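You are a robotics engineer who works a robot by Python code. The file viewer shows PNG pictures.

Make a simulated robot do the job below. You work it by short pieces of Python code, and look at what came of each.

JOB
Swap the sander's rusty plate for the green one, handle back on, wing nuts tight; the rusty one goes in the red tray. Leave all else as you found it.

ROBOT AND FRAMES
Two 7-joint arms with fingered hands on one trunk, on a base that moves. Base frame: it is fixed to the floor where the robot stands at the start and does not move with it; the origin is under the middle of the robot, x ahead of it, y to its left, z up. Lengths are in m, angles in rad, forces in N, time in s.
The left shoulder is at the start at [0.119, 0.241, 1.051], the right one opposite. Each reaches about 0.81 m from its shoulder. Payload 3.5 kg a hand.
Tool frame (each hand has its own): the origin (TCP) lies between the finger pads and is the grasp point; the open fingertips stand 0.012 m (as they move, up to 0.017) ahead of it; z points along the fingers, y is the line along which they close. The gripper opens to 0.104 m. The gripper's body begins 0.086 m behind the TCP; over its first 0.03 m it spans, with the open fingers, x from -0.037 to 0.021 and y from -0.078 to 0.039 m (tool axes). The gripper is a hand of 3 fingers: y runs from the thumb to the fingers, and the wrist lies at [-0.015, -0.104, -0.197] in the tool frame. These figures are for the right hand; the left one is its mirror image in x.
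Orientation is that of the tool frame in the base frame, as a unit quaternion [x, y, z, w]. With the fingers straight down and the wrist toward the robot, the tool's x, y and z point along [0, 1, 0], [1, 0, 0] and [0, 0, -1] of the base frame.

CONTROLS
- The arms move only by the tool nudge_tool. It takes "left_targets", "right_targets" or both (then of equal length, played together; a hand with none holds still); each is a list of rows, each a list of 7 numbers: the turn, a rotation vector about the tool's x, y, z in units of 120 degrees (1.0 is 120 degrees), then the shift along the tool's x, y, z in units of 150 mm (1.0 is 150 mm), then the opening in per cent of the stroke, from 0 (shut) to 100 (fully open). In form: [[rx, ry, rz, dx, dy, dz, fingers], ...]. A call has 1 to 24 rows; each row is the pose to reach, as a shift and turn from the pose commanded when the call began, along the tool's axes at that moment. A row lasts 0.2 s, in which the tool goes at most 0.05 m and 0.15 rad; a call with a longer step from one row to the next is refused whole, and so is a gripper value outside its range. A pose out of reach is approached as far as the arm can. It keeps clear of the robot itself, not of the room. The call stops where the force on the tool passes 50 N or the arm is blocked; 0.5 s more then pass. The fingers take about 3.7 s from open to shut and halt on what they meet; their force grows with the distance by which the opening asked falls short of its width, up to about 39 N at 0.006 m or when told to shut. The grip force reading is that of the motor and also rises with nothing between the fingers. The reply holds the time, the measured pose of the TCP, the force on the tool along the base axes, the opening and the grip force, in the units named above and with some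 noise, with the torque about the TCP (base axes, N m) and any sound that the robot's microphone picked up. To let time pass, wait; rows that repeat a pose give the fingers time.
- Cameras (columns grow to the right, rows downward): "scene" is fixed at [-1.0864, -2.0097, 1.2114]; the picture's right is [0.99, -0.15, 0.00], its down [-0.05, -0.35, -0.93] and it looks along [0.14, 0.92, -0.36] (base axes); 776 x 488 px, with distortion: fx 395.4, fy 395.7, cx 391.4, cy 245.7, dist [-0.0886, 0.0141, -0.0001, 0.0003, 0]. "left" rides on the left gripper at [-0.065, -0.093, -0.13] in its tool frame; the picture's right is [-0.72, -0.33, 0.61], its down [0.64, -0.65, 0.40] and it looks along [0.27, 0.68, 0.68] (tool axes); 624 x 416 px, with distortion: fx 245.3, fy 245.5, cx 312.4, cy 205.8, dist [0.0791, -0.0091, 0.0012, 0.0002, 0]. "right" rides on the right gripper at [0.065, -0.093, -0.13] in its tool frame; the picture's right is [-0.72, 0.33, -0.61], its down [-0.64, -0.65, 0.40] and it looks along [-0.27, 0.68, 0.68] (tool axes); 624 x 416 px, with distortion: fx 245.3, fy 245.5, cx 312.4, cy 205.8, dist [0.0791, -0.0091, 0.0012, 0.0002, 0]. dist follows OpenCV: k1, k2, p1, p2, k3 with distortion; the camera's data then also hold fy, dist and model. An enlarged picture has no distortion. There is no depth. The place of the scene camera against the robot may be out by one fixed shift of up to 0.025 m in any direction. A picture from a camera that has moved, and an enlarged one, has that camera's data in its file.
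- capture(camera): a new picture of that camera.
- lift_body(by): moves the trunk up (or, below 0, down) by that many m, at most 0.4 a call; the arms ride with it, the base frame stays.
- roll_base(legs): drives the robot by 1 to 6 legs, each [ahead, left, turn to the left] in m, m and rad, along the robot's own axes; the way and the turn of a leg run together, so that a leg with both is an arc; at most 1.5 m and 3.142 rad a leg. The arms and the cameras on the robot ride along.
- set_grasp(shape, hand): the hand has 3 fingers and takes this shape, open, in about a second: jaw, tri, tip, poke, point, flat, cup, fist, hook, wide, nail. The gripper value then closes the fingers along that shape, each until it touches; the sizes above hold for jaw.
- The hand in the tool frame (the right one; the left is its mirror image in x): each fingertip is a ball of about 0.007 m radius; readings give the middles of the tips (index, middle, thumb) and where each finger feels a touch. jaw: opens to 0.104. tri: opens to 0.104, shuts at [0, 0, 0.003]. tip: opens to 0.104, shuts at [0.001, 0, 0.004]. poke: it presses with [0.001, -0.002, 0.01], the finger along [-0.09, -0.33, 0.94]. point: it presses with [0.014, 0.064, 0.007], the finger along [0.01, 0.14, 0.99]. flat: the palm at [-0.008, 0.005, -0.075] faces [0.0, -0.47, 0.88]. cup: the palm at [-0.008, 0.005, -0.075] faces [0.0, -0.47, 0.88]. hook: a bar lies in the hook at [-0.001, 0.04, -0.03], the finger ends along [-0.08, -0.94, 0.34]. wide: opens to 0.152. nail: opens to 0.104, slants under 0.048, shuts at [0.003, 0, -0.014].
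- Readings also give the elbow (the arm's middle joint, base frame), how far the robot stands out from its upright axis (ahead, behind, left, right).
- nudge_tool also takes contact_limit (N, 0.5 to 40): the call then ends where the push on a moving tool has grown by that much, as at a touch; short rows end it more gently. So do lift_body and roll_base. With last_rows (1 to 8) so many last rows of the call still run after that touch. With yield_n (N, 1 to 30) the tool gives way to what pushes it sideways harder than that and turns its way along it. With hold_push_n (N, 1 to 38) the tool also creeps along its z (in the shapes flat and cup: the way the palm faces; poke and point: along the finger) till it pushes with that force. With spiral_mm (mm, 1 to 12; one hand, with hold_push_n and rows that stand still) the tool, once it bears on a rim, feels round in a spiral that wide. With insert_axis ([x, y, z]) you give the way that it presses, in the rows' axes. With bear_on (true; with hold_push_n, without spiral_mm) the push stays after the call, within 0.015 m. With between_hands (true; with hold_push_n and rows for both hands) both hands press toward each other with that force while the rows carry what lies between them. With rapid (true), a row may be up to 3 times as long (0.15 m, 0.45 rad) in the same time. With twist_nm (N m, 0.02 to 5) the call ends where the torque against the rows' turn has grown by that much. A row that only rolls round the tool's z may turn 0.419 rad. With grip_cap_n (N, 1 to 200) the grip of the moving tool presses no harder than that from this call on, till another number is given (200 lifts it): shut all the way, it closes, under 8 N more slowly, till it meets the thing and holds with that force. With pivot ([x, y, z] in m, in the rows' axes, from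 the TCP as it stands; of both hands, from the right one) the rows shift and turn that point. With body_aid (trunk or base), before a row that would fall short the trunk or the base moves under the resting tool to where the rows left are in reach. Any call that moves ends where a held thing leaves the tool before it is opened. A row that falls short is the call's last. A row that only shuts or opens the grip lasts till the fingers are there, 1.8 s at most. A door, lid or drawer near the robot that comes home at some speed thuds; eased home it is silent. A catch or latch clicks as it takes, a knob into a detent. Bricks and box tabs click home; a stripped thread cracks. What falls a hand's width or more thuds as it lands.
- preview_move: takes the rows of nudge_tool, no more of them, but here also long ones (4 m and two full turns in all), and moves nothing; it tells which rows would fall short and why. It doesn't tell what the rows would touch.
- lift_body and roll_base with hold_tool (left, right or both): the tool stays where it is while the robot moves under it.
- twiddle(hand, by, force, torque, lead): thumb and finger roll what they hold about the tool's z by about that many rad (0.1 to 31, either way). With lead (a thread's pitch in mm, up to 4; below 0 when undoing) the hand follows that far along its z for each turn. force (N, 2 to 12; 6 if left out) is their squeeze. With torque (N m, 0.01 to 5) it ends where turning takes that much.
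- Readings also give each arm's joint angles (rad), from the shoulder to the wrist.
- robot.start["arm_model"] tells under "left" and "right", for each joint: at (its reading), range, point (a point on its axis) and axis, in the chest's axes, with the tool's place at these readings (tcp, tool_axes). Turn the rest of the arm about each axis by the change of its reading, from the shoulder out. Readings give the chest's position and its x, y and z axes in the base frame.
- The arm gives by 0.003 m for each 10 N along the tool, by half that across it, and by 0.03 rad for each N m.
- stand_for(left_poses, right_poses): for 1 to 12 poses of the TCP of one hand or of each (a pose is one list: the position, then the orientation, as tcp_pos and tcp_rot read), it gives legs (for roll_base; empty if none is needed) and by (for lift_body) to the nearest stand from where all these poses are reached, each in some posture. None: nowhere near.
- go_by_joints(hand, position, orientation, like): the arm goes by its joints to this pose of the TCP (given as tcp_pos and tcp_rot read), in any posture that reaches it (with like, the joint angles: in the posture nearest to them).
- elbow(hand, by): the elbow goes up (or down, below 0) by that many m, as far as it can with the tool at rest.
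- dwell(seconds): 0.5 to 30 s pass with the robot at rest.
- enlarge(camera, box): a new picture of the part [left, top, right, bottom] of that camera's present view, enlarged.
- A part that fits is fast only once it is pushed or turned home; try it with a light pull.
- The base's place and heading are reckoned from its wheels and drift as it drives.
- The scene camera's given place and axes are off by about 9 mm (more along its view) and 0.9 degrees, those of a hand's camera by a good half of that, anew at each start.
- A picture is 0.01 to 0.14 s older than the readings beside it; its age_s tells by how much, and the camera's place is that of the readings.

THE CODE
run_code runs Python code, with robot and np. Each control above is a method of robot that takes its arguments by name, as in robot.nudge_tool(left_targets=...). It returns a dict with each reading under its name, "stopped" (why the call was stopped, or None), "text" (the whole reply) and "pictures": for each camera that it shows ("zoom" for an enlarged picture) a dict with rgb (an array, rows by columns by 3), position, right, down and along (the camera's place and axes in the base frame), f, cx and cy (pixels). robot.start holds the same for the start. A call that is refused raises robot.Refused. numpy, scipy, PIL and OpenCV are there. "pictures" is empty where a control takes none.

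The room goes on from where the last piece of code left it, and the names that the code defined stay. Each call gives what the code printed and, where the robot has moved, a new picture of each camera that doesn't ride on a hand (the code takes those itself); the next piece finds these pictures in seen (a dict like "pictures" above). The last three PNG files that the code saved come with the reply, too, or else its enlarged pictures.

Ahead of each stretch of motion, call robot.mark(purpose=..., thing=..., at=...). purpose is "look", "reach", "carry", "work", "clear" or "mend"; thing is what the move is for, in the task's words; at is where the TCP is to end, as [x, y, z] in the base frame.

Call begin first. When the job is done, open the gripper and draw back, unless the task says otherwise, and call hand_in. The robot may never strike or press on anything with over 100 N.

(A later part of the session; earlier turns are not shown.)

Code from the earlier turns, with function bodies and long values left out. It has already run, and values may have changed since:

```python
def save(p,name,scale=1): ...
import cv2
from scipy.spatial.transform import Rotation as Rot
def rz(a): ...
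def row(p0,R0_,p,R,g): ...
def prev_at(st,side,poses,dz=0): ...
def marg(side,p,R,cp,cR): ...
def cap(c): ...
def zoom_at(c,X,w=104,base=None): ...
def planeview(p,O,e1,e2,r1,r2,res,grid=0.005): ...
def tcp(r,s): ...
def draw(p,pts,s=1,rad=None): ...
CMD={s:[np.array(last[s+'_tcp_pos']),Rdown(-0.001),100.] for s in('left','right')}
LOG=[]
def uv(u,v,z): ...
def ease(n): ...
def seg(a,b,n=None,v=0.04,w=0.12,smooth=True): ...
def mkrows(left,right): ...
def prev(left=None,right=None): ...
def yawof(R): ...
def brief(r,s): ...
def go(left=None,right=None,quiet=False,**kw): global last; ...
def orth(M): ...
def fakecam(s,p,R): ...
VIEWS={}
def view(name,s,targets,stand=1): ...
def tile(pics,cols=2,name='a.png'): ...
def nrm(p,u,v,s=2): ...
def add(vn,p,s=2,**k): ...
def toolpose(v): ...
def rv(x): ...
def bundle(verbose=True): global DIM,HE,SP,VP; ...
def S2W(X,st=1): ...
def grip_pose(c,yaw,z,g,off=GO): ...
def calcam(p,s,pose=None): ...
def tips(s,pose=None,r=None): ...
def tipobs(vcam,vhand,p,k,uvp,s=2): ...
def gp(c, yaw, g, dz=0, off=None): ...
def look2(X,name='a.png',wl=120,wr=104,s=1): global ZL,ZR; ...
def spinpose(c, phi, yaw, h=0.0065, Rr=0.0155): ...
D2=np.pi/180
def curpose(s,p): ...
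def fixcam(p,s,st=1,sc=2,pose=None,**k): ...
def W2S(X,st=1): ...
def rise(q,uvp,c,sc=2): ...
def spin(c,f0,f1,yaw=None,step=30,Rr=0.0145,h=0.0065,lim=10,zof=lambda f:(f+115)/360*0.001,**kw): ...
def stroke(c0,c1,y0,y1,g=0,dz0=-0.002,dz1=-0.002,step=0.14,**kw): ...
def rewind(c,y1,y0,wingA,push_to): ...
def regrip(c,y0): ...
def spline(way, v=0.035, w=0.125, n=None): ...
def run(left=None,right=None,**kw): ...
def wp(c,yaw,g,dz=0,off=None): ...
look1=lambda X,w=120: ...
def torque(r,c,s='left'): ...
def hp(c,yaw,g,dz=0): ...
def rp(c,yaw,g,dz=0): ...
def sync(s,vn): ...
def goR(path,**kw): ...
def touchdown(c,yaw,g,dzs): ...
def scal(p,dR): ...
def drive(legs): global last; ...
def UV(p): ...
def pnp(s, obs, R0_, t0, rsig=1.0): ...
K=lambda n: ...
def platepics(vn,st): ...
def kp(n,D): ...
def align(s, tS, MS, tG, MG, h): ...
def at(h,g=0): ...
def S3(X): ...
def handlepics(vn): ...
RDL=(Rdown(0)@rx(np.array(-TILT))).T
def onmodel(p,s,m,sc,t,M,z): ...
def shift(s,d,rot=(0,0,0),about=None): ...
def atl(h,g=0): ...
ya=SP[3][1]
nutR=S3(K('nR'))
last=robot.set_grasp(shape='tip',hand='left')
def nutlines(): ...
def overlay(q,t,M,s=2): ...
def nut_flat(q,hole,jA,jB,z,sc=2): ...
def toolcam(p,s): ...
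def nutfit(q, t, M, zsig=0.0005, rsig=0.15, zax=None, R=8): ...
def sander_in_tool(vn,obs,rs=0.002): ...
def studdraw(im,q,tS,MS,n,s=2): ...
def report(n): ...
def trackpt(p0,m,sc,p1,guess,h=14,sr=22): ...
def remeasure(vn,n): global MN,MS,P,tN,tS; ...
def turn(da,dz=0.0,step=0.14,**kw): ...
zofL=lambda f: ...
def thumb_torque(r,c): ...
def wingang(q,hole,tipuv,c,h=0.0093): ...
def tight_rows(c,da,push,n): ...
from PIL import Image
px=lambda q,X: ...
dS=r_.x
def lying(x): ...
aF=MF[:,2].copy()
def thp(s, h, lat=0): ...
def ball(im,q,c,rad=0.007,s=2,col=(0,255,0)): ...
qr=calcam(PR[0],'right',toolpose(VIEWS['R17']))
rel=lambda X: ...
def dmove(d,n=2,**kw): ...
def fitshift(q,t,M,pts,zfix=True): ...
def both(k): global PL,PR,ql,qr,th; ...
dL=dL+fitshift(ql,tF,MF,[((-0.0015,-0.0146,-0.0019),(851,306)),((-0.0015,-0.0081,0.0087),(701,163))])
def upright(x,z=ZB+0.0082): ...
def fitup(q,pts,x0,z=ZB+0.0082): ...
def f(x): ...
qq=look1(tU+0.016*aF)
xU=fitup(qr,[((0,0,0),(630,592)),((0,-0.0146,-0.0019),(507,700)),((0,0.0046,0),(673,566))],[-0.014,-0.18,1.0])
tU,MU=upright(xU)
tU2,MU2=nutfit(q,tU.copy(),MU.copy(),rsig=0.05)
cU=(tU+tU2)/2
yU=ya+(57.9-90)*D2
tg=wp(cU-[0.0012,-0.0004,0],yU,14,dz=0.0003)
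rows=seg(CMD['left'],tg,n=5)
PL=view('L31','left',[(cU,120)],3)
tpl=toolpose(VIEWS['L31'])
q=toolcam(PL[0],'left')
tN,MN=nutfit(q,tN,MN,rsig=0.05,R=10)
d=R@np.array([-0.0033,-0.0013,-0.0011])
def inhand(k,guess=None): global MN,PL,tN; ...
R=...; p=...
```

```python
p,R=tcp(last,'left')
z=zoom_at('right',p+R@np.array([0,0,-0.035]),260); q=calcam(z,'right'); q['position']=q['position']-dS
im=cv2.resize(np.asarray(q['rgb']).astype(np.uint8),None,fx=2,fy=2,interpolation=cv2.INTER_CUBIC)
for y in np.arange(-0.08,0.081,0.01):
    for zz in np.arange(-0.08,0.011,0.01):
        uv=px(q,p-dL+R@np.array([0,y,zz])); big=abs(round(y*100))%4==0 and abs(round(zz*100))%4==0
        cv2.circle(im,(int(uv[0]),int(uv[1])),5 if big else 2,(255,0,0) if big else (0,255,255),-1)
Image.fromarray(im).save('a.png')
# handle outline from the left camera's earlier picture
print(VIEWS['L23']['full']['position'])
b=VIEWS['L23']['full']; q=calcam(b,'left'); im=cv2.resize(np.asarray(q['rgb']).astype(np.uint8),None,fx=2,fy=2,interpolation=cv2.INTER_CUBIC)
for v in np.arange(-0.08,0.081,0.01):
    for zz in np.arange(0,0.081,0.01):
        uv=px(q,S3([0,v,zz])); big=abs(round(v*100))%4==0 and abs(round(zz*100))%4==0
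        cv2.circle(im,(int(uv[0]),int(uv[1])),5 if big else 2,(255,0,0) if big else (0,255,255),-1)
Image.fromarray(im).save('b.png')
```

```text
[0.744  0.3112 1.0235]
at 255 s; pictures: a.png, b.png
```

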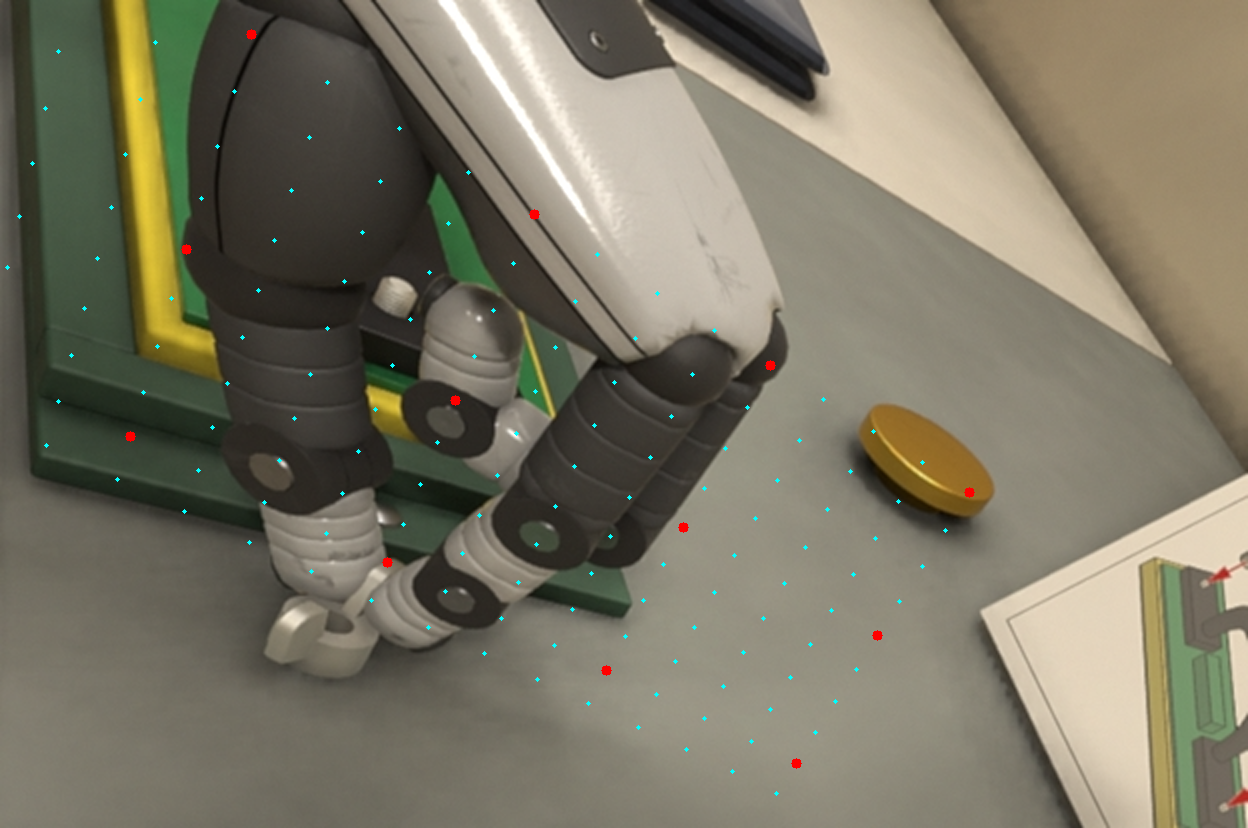

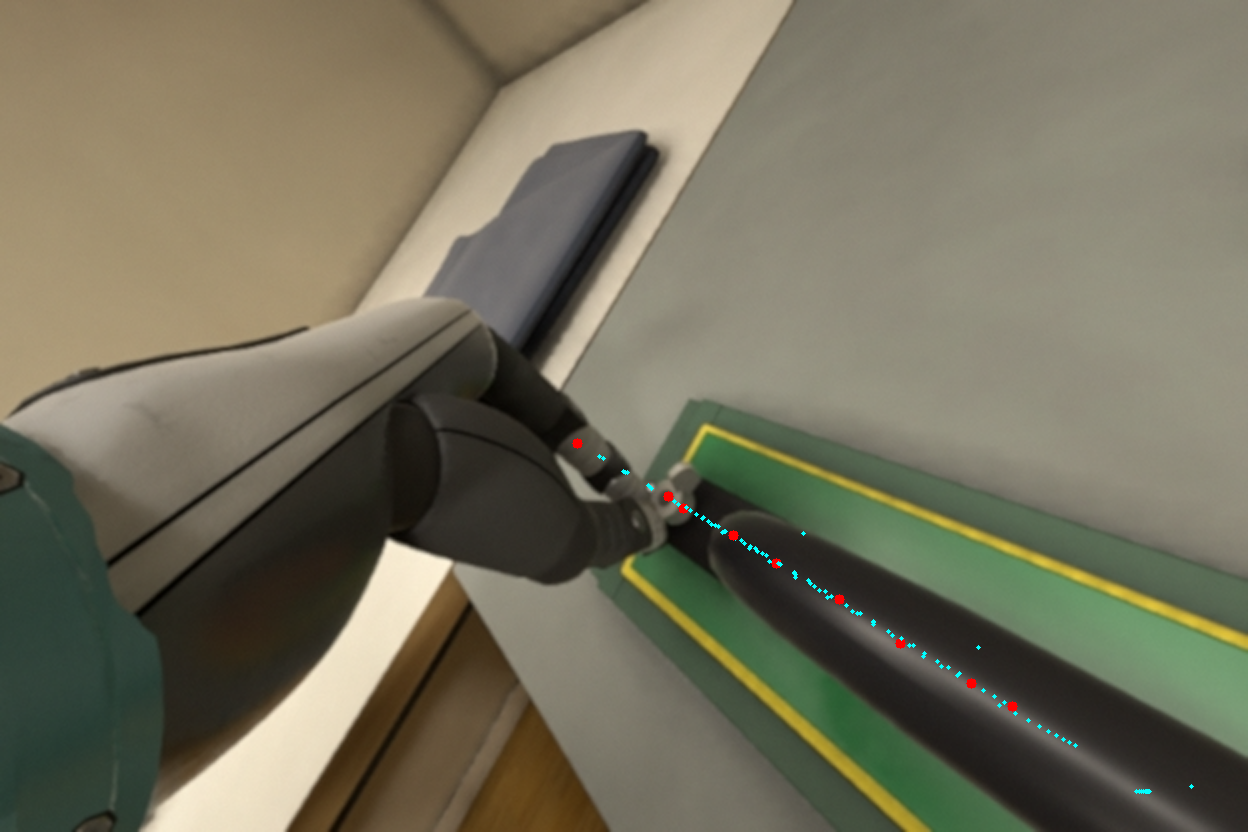

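```python
OFFC=np.array([0.0022,0,-0.0005]); yR=ya+0.12
tg=wp(nutR-OFFC,yR,0,dz=0.0095,off=tN); c=CMD['left']
robot.mark(purpose="carry",thing="right wing nut onto its stud",at=[float(x) for x in wp(nutR,yR,0,dz=0.004,off=tN)[0]])
r=go([[c[0]+[0,0,z],c[1],0] for z in(0.001,0.004,0.009)],quiet=True); print(r['left_grasp_force'],r.get('left_touch'))
inhand(34)
if r['left_grasp_force']>4 and r.get('left_touch'):
    c=CMD['left']
    w1=[c[0]+[0,0,0.025]+rz(np.array(ya))@[0,0.004,0],wp(cU,yU+0.12,0)[1],0]
    w2=wp(S3([-0.004,-0.13,0.038])-OFFC,ya-0.1,0,off=tN); w3=wp(nutR-OFFC,yR,0,dz=0.017,off=tN)
    path=spline([c,w1,w2,w3,tg],v=0.018,w=0.1); print(len(path)); r=go(path)
    P=view('L35','left',[(nutR+[0,0,0.006],120),(S3([-0.0313,-0.114,0]),120),(S3([0.0318,-0.1142,0]),120)],3)
    save(P[0],'a.png',2); tile(P[1:],2,'b.png'); save(zoom_at('right',nutR+[0,0,0.003]),'c.png',2)
```

```text
3.2 [[-0.0015, 0.0017, 0.0038], None, [-0.0005, -0.0011, 0.0041]]
  nutfit median px 0.32
[-0.0118 -0.0006  0.0075] [-0.0298  0.0177  0.0843]
at 256 s; pictures: scene, a.png, b.png
```

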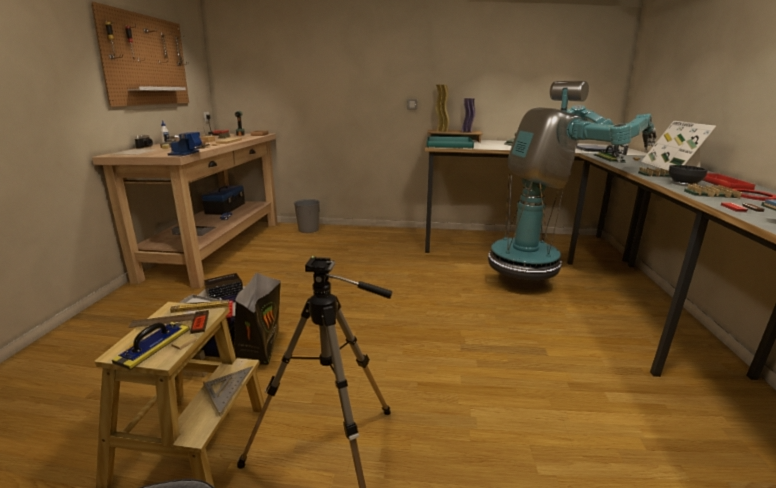

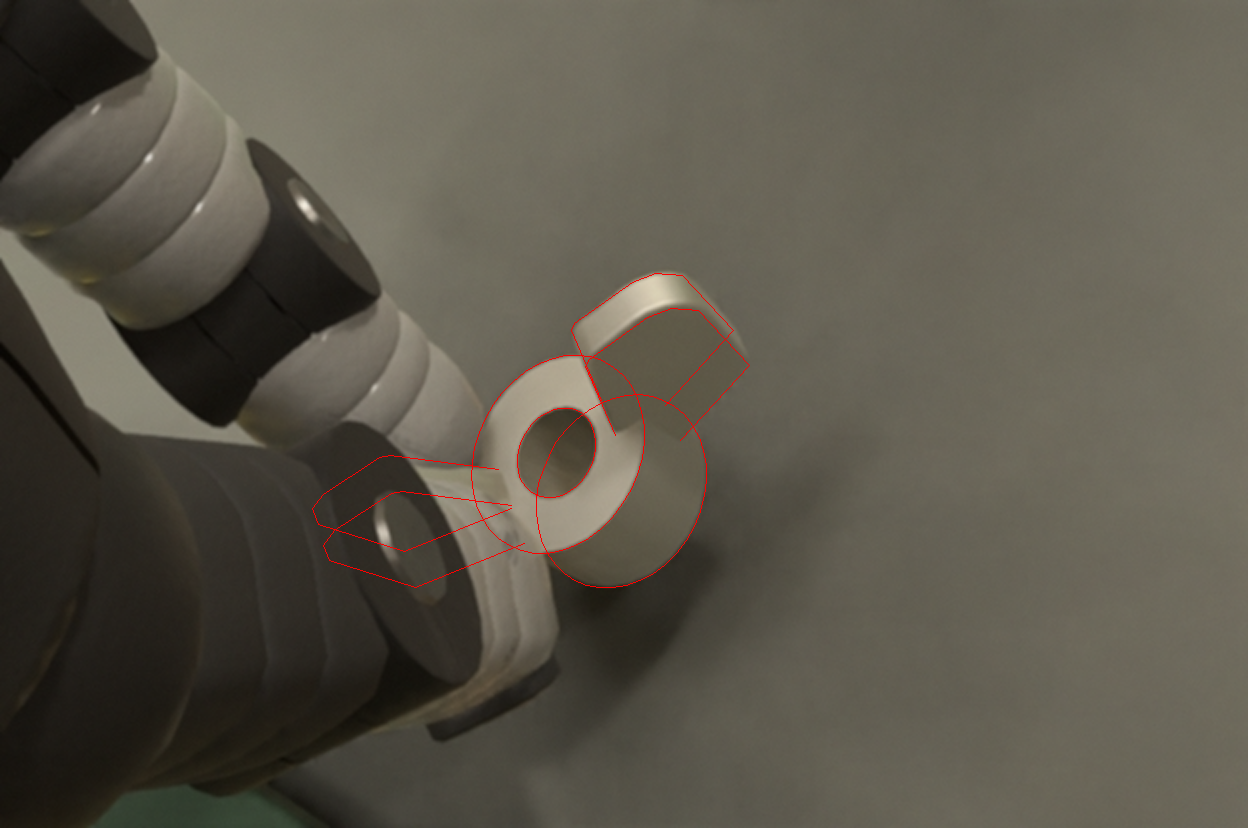

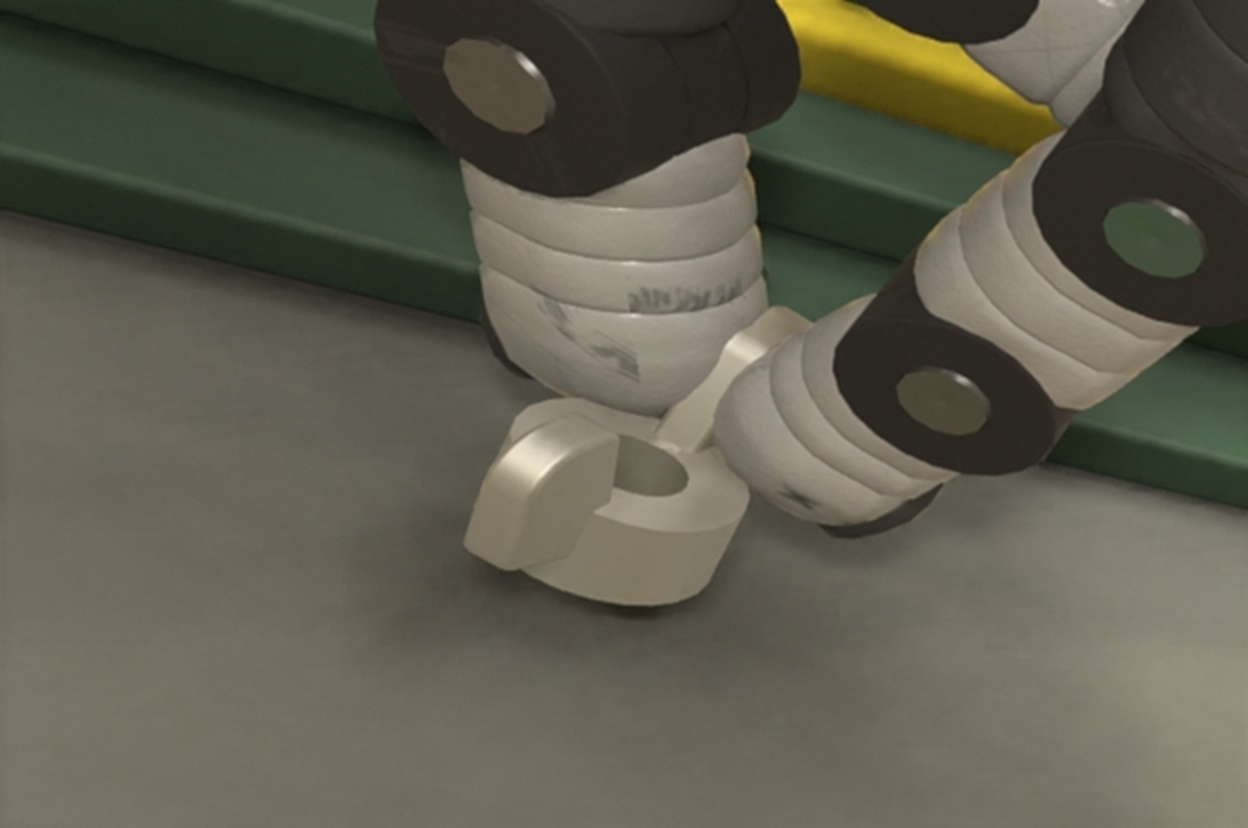

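```python
for r_,c_ in LOG:
    if 190<r_['clock']<212: print(r_['clock'],r_['left_grasp_force'],r_['left_gripper_width'],r_['left_fingertips'],r_['left_tcp_pos'],c_['left'][0])
```

```text
190.5 14.1 0.0156 [[-0.0061, 0.0143, 0.0037], [0.0103, 0.0156, 0.0038], [-0.0003, -0.0163, 0.0031]] [0.7477, 0.3246, 0.9283] [0.7487 0.3256 0.9257]
191.5 0.0 0.0313 [[-0.006, 0.0252, 0.0044], [0.0122, 0.0255, 0.0035], [0.0, -0.026, 0.003]] [0.7476, 0.3246, 0.9281] [0.7487 0.3256 0.9277]
194.2 0.0 0.1009 [[-0.0063, 0.0582, 0.0031], [0.0107, 0.0587, 0.0039], [-0.0005, -0.0589, 0.0025]] [0.8082, 0.5214, 0.9274] [0.8082 0.5215 0.9247]
198.6 0.0 0.0213 [[-0.0008, 0.0141, 0.0029], [0.0077, -0.0045, -0.0481], [0.0004, -0.0163, 0.0018]] [0.8092, 0.5223, 0.8863] [0.8082 0.5215 0.8847]
200.4 0.1 0.0216 [[-0.0003, 0.0175, 0.0039], [0.0082, -0.0041, -0.0468], [0.0001, -0.0176, 0.0032]] [0.8079, 0.5222, 0.865] [0.808  0.522  0.8647]
202.3 2.7 0.0001 [[-0.0011, 0.0064, 0.0037], [0.0079, -0.0034, -0.0547], [-0.0006, -0.0068, 0.0028]] [0.8078, 0.5223, 0.8651] [0.808  0.522  0.8647]
203.1 3.4 0.0001 [[-0.0011, 0.0064, 0.0037], [0.0076, -0.0039, -0.0546], [-0.0006, -0.0068, 0.0028]] [0.8089, 0.5203, 0.8734] [0.808  0.522  0.8727]
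205.4 3.2 0.0001 [[-0.0011, 0.0064, 0.0037], [0.0076, -0.0039, -0.0546], [-0.0006, -0.0068, 0.0028]] [0.7623, 0.4293, 0.9083] [0.7649 0.4294 0.9068]
206.1 3.1 0.0001 [[-0.0011, 0.0081, 0.0056], [0.0076, -0.0039, -0.0546], [-0.0006, -0.0068, 0.0028]] [0.7659, 0.4277, 0.9039] [0.7671 0.4293 0.9025]
206.5 3.0 0.0001 [[-0.0011, 0.0081, 0.0056], [0.0076, -0.0039, -0.0546], [-0.0006, -0.0068, 0.0028]] [0.7659, 0.4282, 0.9026] [0.7663 0.4295 0.9019]
207.5 3.3 0.0001 [[-0.0008, 0.007, 0.0039], [0.0076, -0.0039, -0.0546], [-0.0006, -0.0068, 0.0028]] [0.7645, 0.4296, 0.899] [0.766  0.4295 0.8995]
208.6 3.6 0.0001 [[-0.0008, 0.0067, 0.005], [0.0078, -0.0025, -0.0563], [-0.0018, -0.0072, 0.0026]] [0.7666, 0.4329, 0.8993] [0.7698 0.4328 0.8987]
209.6 7.0 0.0001 [[-0.0003, 0.0063, 0.0035], [0.0084, -0.0033, -0.0577], [-0.0018, -0.0072, 0.0026]] [0.7732, 0.4338, 0.9003] [0.7746 0.4342 0.8987]
210.9 7.3 0.0001 [[-0.0022, 0.0056, 0.0043], [0.0076, -0.0019, -0.0591], [-0.0007, -0.0081, 0.0026]] [0.7791, 0.4326, 0.9004] [0.7805 0.4332 0.8986]
at 256 s; pictures: none, as the robot has not moved
```

```python
c=CMD['left']; tg=wp(nutR-OFFC,yR,0,dz=0.0095,off=tN)
w1=[c[0]+[0,0,0.025]+rz(np.array(ya))@[0,0.004,0],wp(cU,yU+0.12,0)[1],0]
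w2=wp(S3([-0.004,-0.13,0.038])-OFFC,ya-0.1,0,off=tN); w3=wp(nutR-OFFC,yR,0,dz=0.017,off=tN)
path=spline([c,w1,w2,w3,tg],v=0.018,w=0.1); print(len(path)); r=go(path)
P=view('L35','left',[(nutR+[0,0,0.006],120),(S3([-0.0313,-0.114,0]),120),(S3([0.0318,-0.1142,0]),120)],3)
save(P[0],'a.png',2); tile(P[1:],2,'b.png'); save(zoom_at('right',nutR+[0,0,0.003]),'c.png',2)
```

```text
9
left t 258.7 p [0.7259 0.2447 0.9046] err mm [ 3.7 -1.4 -1.3] rot [ 0.003 -0.001 -0.005] F [-0.2, -0.4, 0.1] M [-0.01, 0.02, -0.02] w 0.0002 g 2.8
   tips [[-0.0014, 0.0072, 0.0047], [0.0092, -0.0032, -0.0539], [0.0006, -0.0059, 0.0047]] q [2.257, 0.216, -1.84, 1.894, -1.976, 1.272, -1.491] el [0.5885, 0.5482, 1.163]
    None {'left_touch': [[-0.0012, 0.0017, 0.0038], None, [-0.0018, -0.0016, 0.0044]], "left joints allow a turn about the tool's z of": [1.047, -1.92]}
at 259 s; pictures: scene, a.png, b.png, c.png
```

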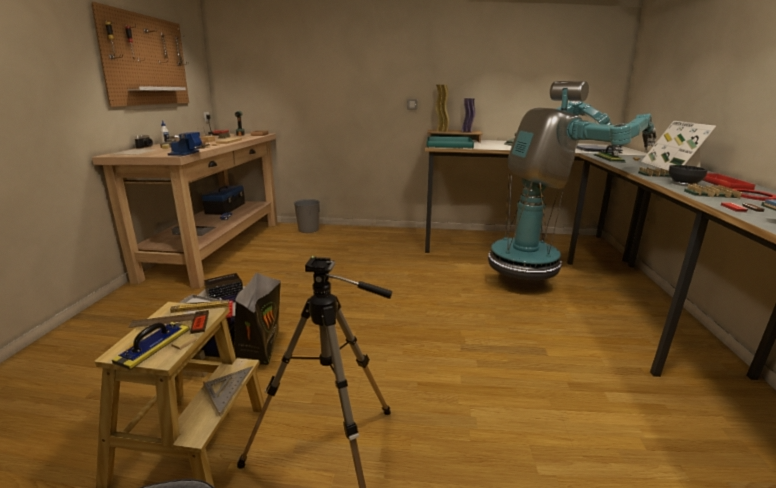

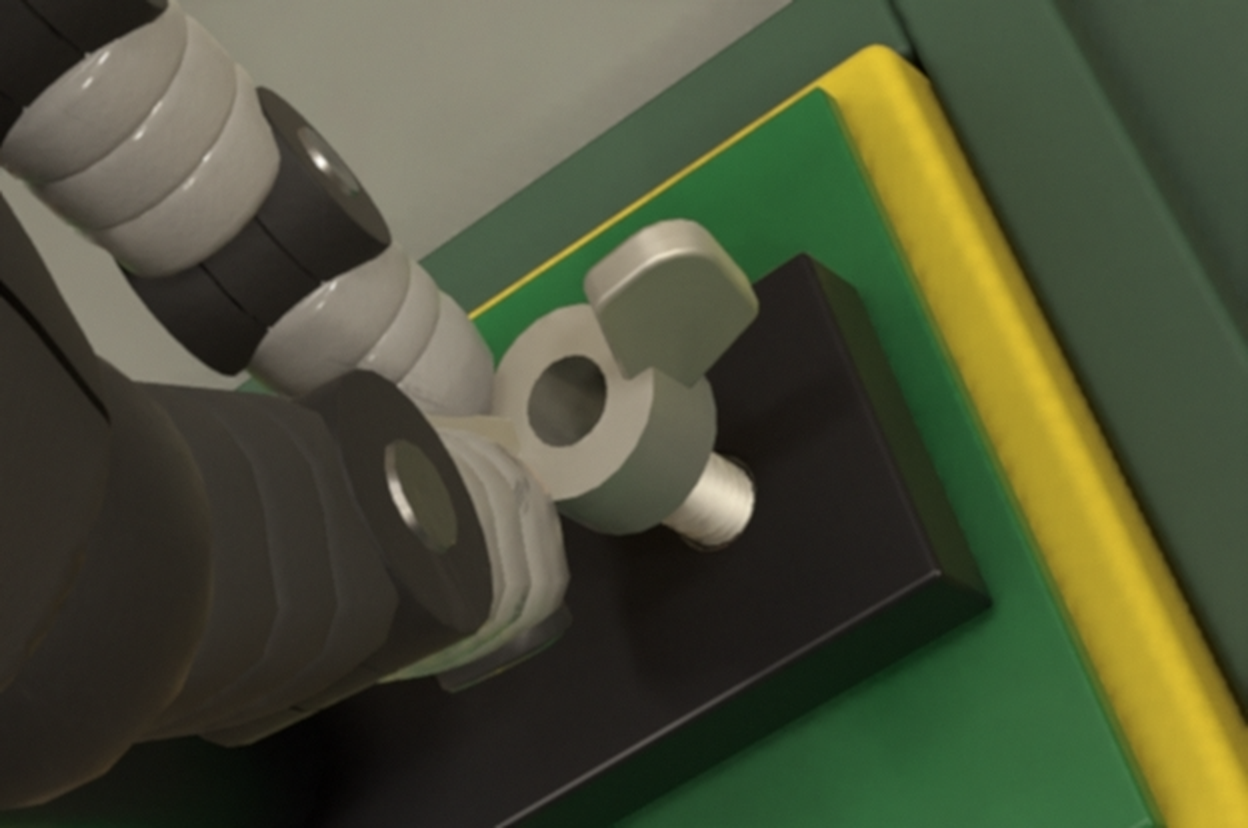

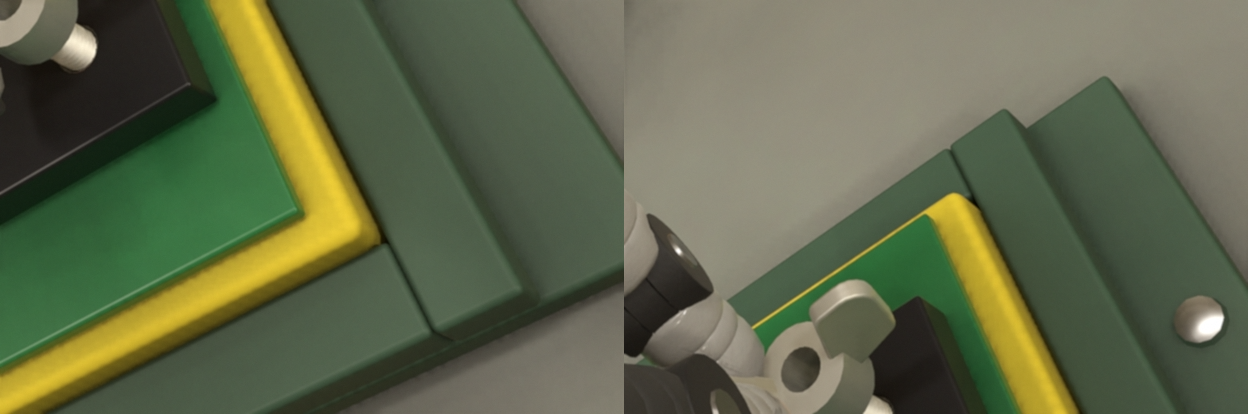

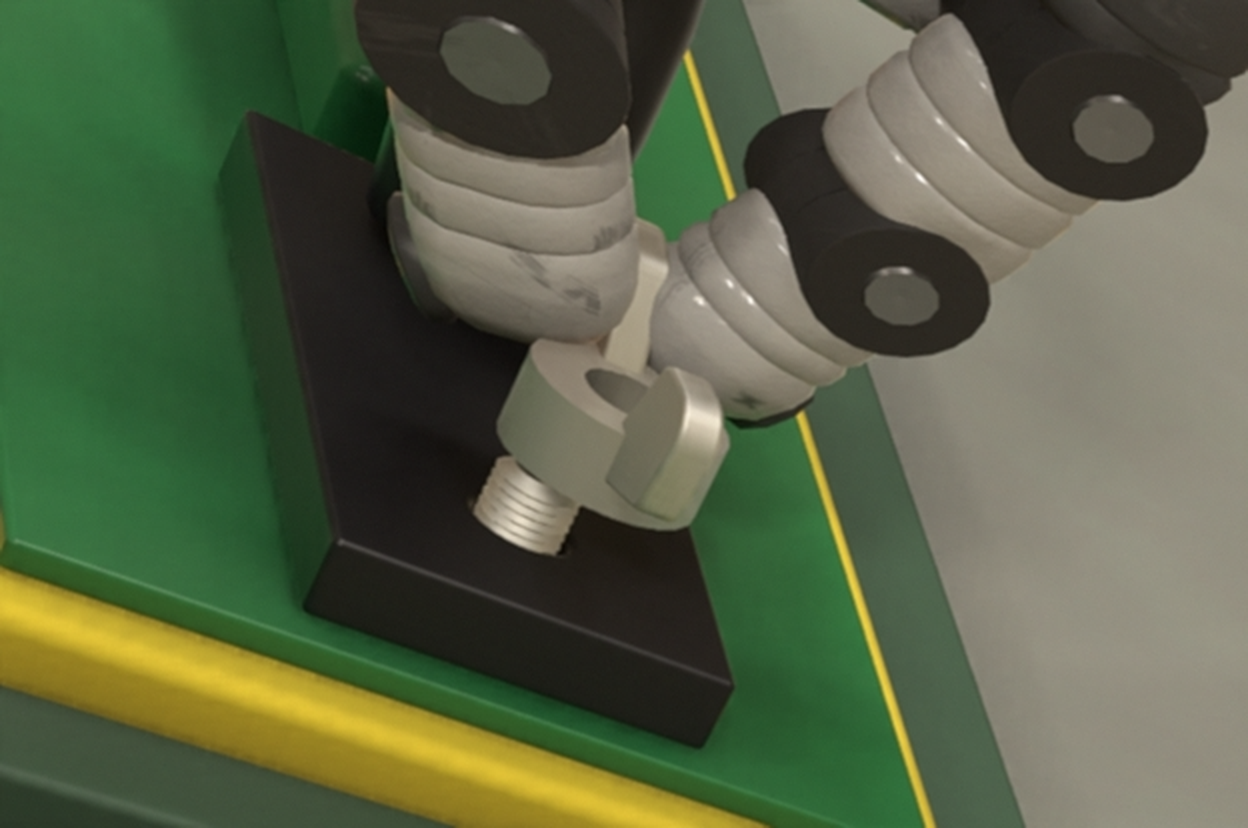

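```python
fw,fo,fh=DIM['fw'],DIM['fo'],DIM['fh']
MARKS=[(P[1],(298,210),1,(-0.0313,-0.114,0)),(P[0],(820,87),2,(0.0318,-0.1142,0)),(P[0],(938,572),2,(-fw,-fo,fh)),(P[0],(804,253),2,(fw,-fo,fh))]
tS,MS=sander_in_tool('L35',MARKS); q=toolcam(P[0],'left'); tN,MN=nutfit(q,tN,MN); b=report('R')
Image.fromarray(studdraw(overlay(q,tN,MN,2),q,tS,MS,'R',2)).save('a.png')
def rightcheck(name='b.png'):
    z=zoom_at('right',nutR+[0,0,0.003]); q=calcam(z,'right'); q['position']=q['position']-dS
    Rs=rz(np.array(ya)); t=S3(MS.T@(tN-tS)); M=Rs@MS.T@MN
    Image.fromarray(studdraw(overlay(q,t,M,2),q,SP[3][0],Rs,'R',2)).save(name)
rightcheck()
```

```text
res [-2.1  0.1 -1.1  1.2  2.2 -0.5  0.9 -0.5] shift [-0.0011 -0.0007 -0.0008 -0.0002 -0.001  -0.0001]
  nutfit median px 0.32
nut base vs stud (u,v,height over foot) mm [2.9117 1.0218 8.034 ] axis [-0.0258 -0.0256  0.9993]
at 259 s; pictures: a.png, b.png
```

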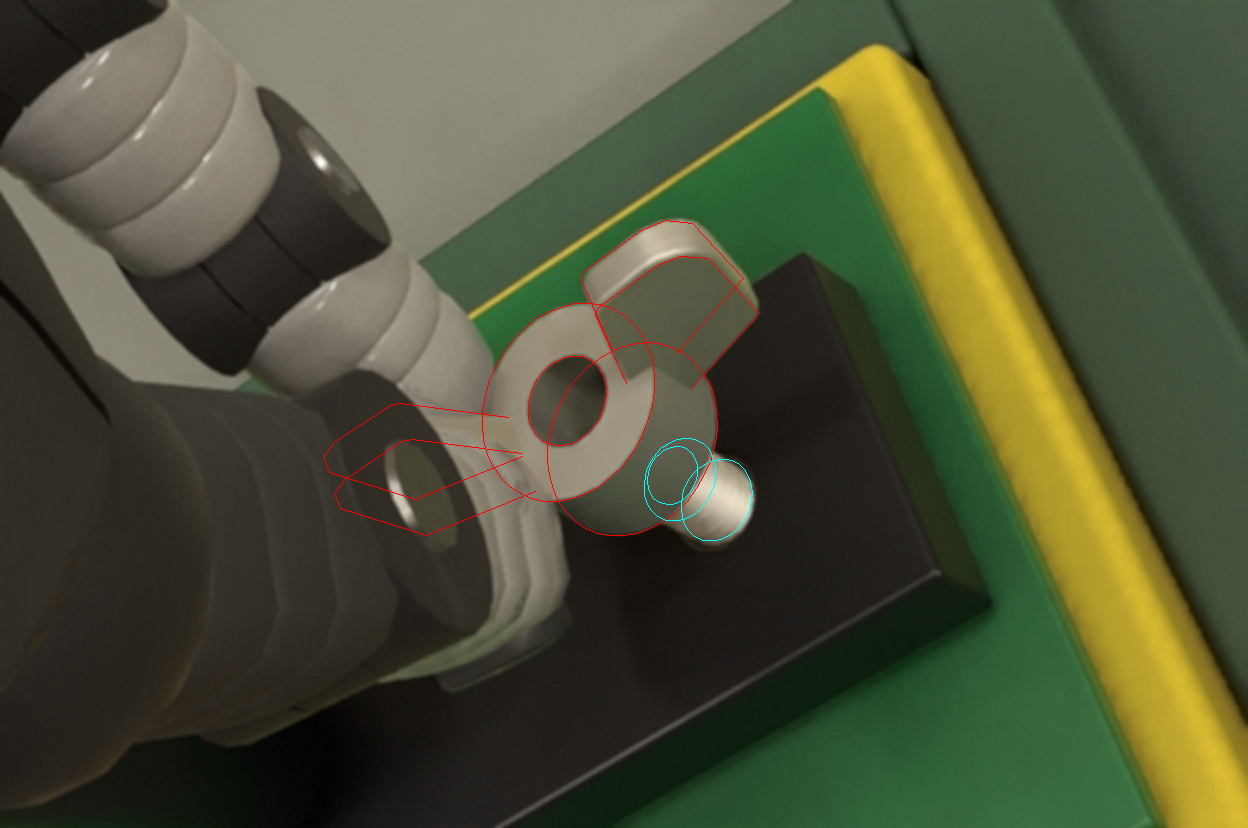

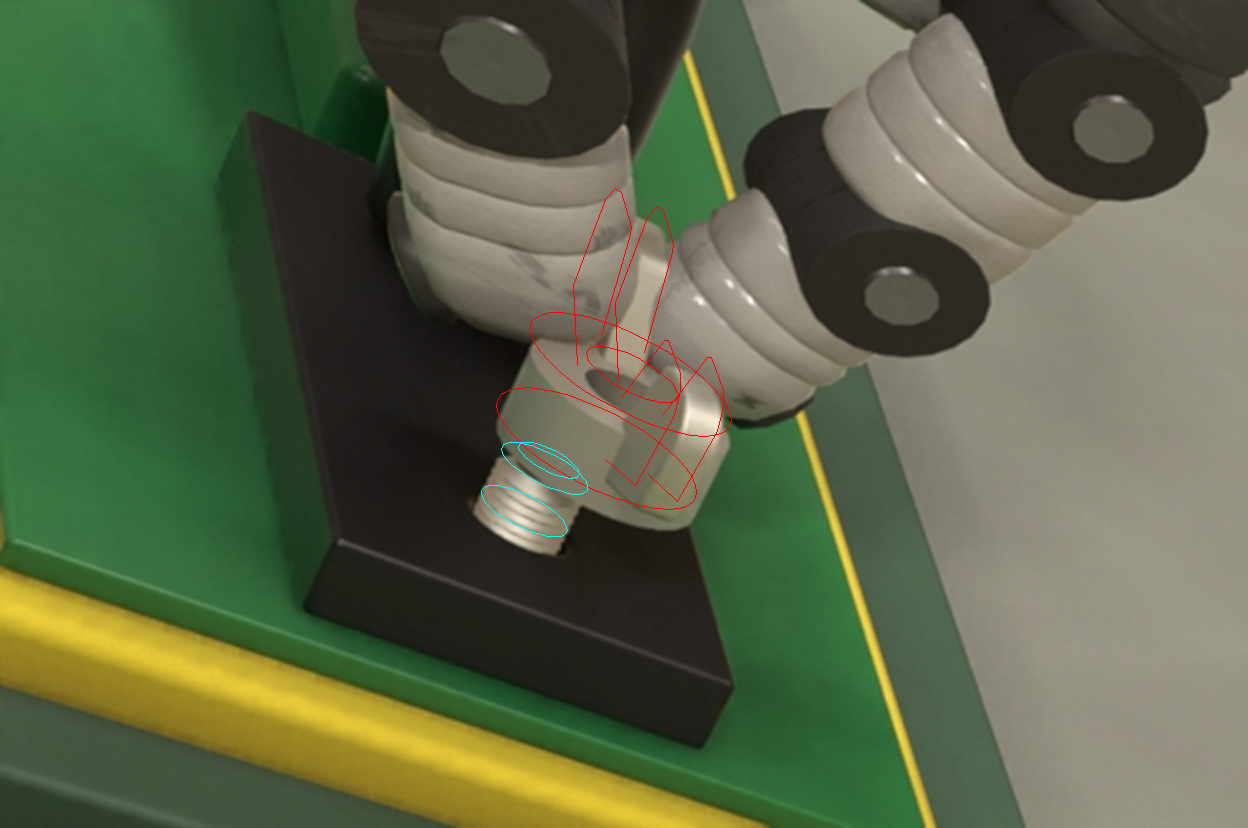

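```python
A=CMD['left'][0]+CMD['left'][1]@(tN+MN@np.array([0,0,-0.0082]))
r=go([shift('left',np.array([-0.0033,-0.001,-0.001])*s,np.array([-0.012,0.012,0])*s,A) for s in(0.5,1)])
b,im=remeasure('L36','R'); Image.fromarray(cv2.resize(im,None,fx=2,fy=2,interpolation=cv2.INTER_CUBIC)).save('a.png'); save(zoom_at('right',nutR+[0,0,0.003]),'b.png',2)
```

```text
left t 259.4 p [0.724  0.2443 0.9042] err mm [ 5.  -1.8 -0.6] rot [ 0.001 -0.001 -0.005] F [-1.1, 0.0, -0.1] M [0.03, 0.01, 0.03] w 0.0002 g 3.6
   tips [[-0.0014, 0.0072, 0.0047], [0.0092, -0.0032, -0.0539], [-0.001, -0.0075, 0.0024]] q [2.253, 0.225, -1.833, 1.902, -1.965, 1.267, -1.489] el [0.5896, 0.5529, 1.1631]
    None {'left_touch': [[-0.0014, 0.0018, 0.0032], None, [-0.0015, -0.0019, 0.0041]], "left joints allow a turn about the tool's z of": [1.047, -2.094]}
  match 0.993 2 -5
  match 0.994 1 -6
  match 0.985 -2 -5
  match 0.995 -1 -4
  res [-1.8  0.4 -1.3  0.9  2.  -0.3  1.  -0.7] shift [-0.0006  0.0002 -0.0007 -0.0001 -0.0008 -0.0002]
  nutfit median px 0.48
  nut in hand [-0.012  -0.0003  0.0077] [ 0.0612  0.0184 -0.0054]
nut base vs stud (u,v,height over foot) mm [-1.444  -0.8356  7.3235] axis [ 0.0749 -0.0005  0.9972]
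at 259 s; pictures: scene, a.png, b.png
```

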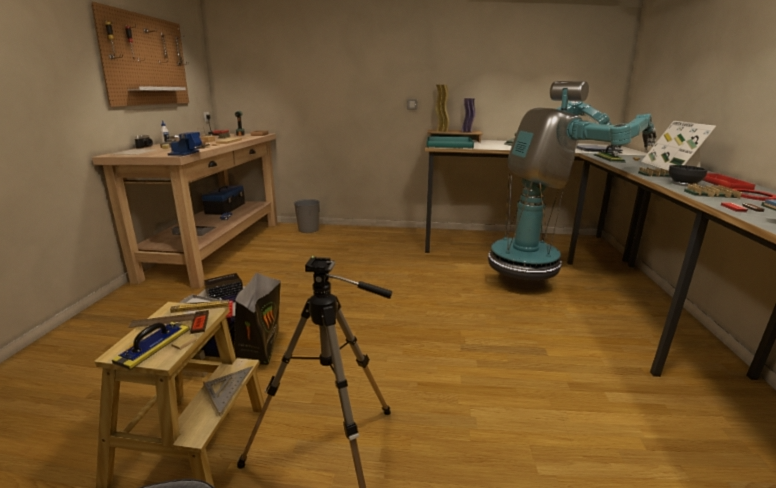

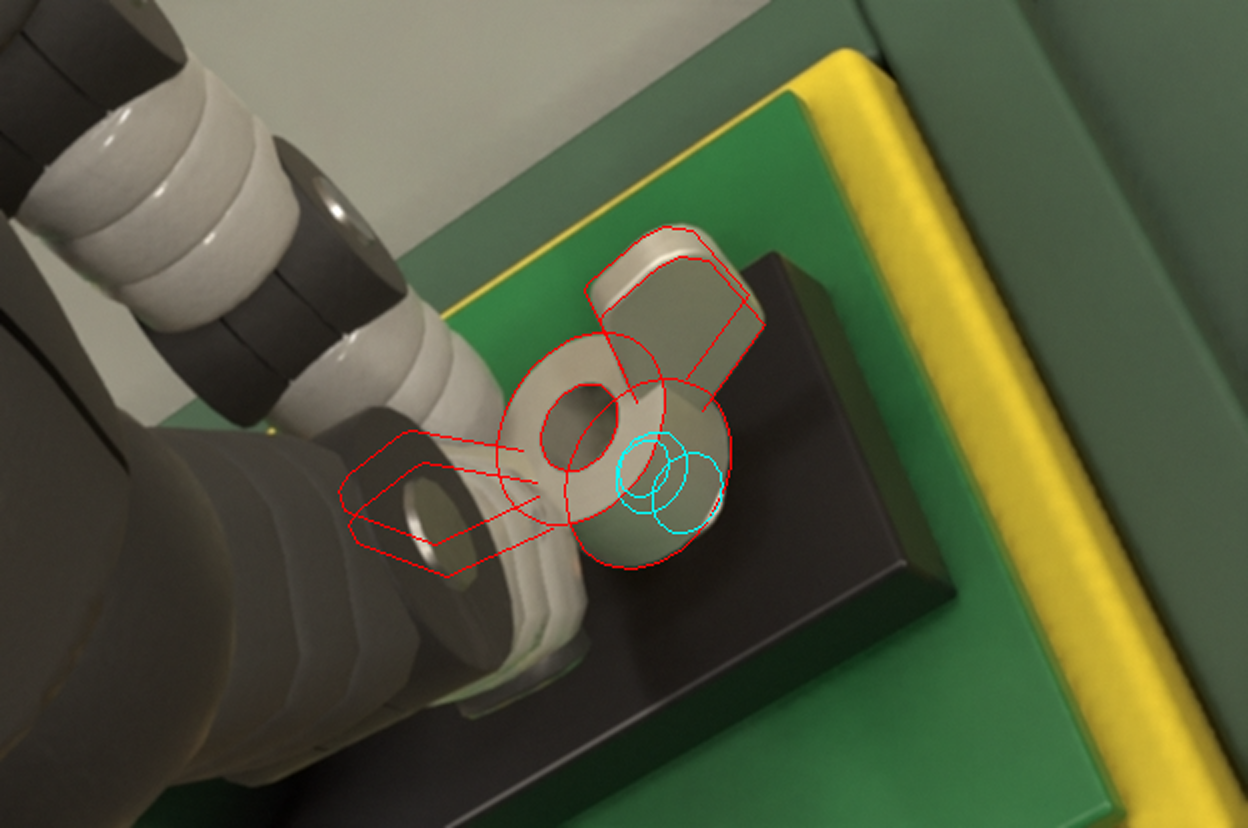

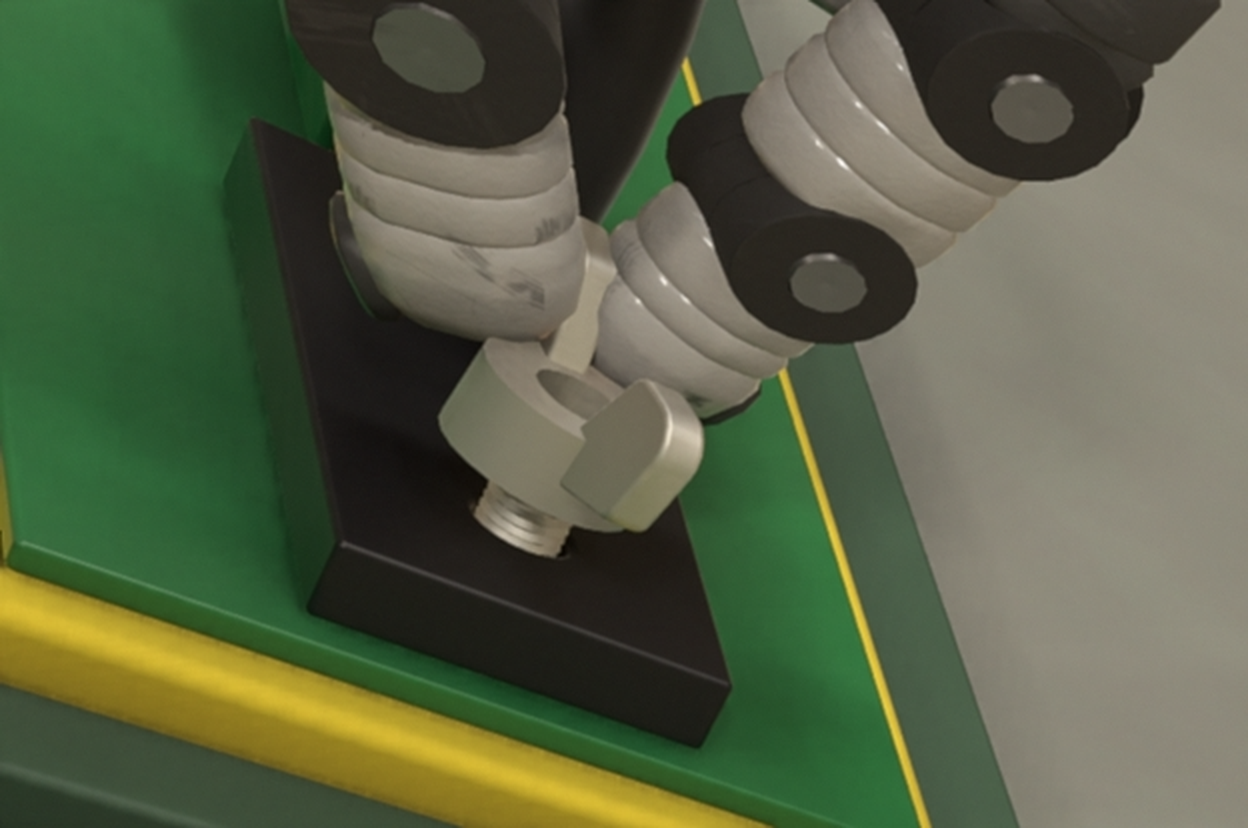

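```python
A=CMD['left'][0]+CMD['left'][1]@(tN+MN@np.array([0,0,-0.0082]))
r=go([shift('left',np.array([0.0011,0.0008,-0.001])*s,np.array([0,-0.045,0])*s,A) for s in(0.5,1)])
b,im=remeasure('L37','R'); Image.fromarray(cv2.resize(im,None,fx=2,fy=2,interpolation=cv2.INTER_CUBIC)).save('a.png'); save(zoom_at('right',nutR+[0,0,0.003]),'b.png',2)
```

```text
left t 260.1 p [0.7228 0.2474 0.9031] err mm [ 3.2  0.6 -0.7] rot [ 0.005  0.003 -0.004] F [0.3, -0.2, -0.3] M [-0.02, 0.01, -0.03] w 0.0002 g 3.0
   tips [[-0.0014, 0.0072, 0.0047], [0.0092, -0.0032, -0.0539], [-0.001, -0.0075, 0.0024]] q [2.255, 0.23, -1.845, 1.937, -2.021, 1.272, -1.442] el [0.5897, 0.5523, 1.1639]
    None {'left_touch': [[-0.0011, 0.0027, 0.0035], None, [-0.0011, -0.0008, 0.0034]], "left joints allow a turn about the tool's z of": [1.047, -2.269]}
  match 0.992 -5 -2
  match 0.977 -5 -3
  match 0.977 -9 -2
  match 0.99 -8 -2
  res [-2.1  0.2 -1.1  0.6  2.1 -0.1  1.5 -0.6] shift [ 0.0004  0.0001 -0.0013 -0.0002 -0.0007 -0.0007]
  nutfit median px 0.42
  nut in hand [-0.012  -0.0001  0.0079] [ 0.0603  0.0244 -0.0212]
nut base vs stud (u,v,height over foot) mm [-0.6411  0.1922  6.3673] axis [ 0.0341 -0.008   0.9994]
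at 260 s; pictures: scene, a.png, b.png
```

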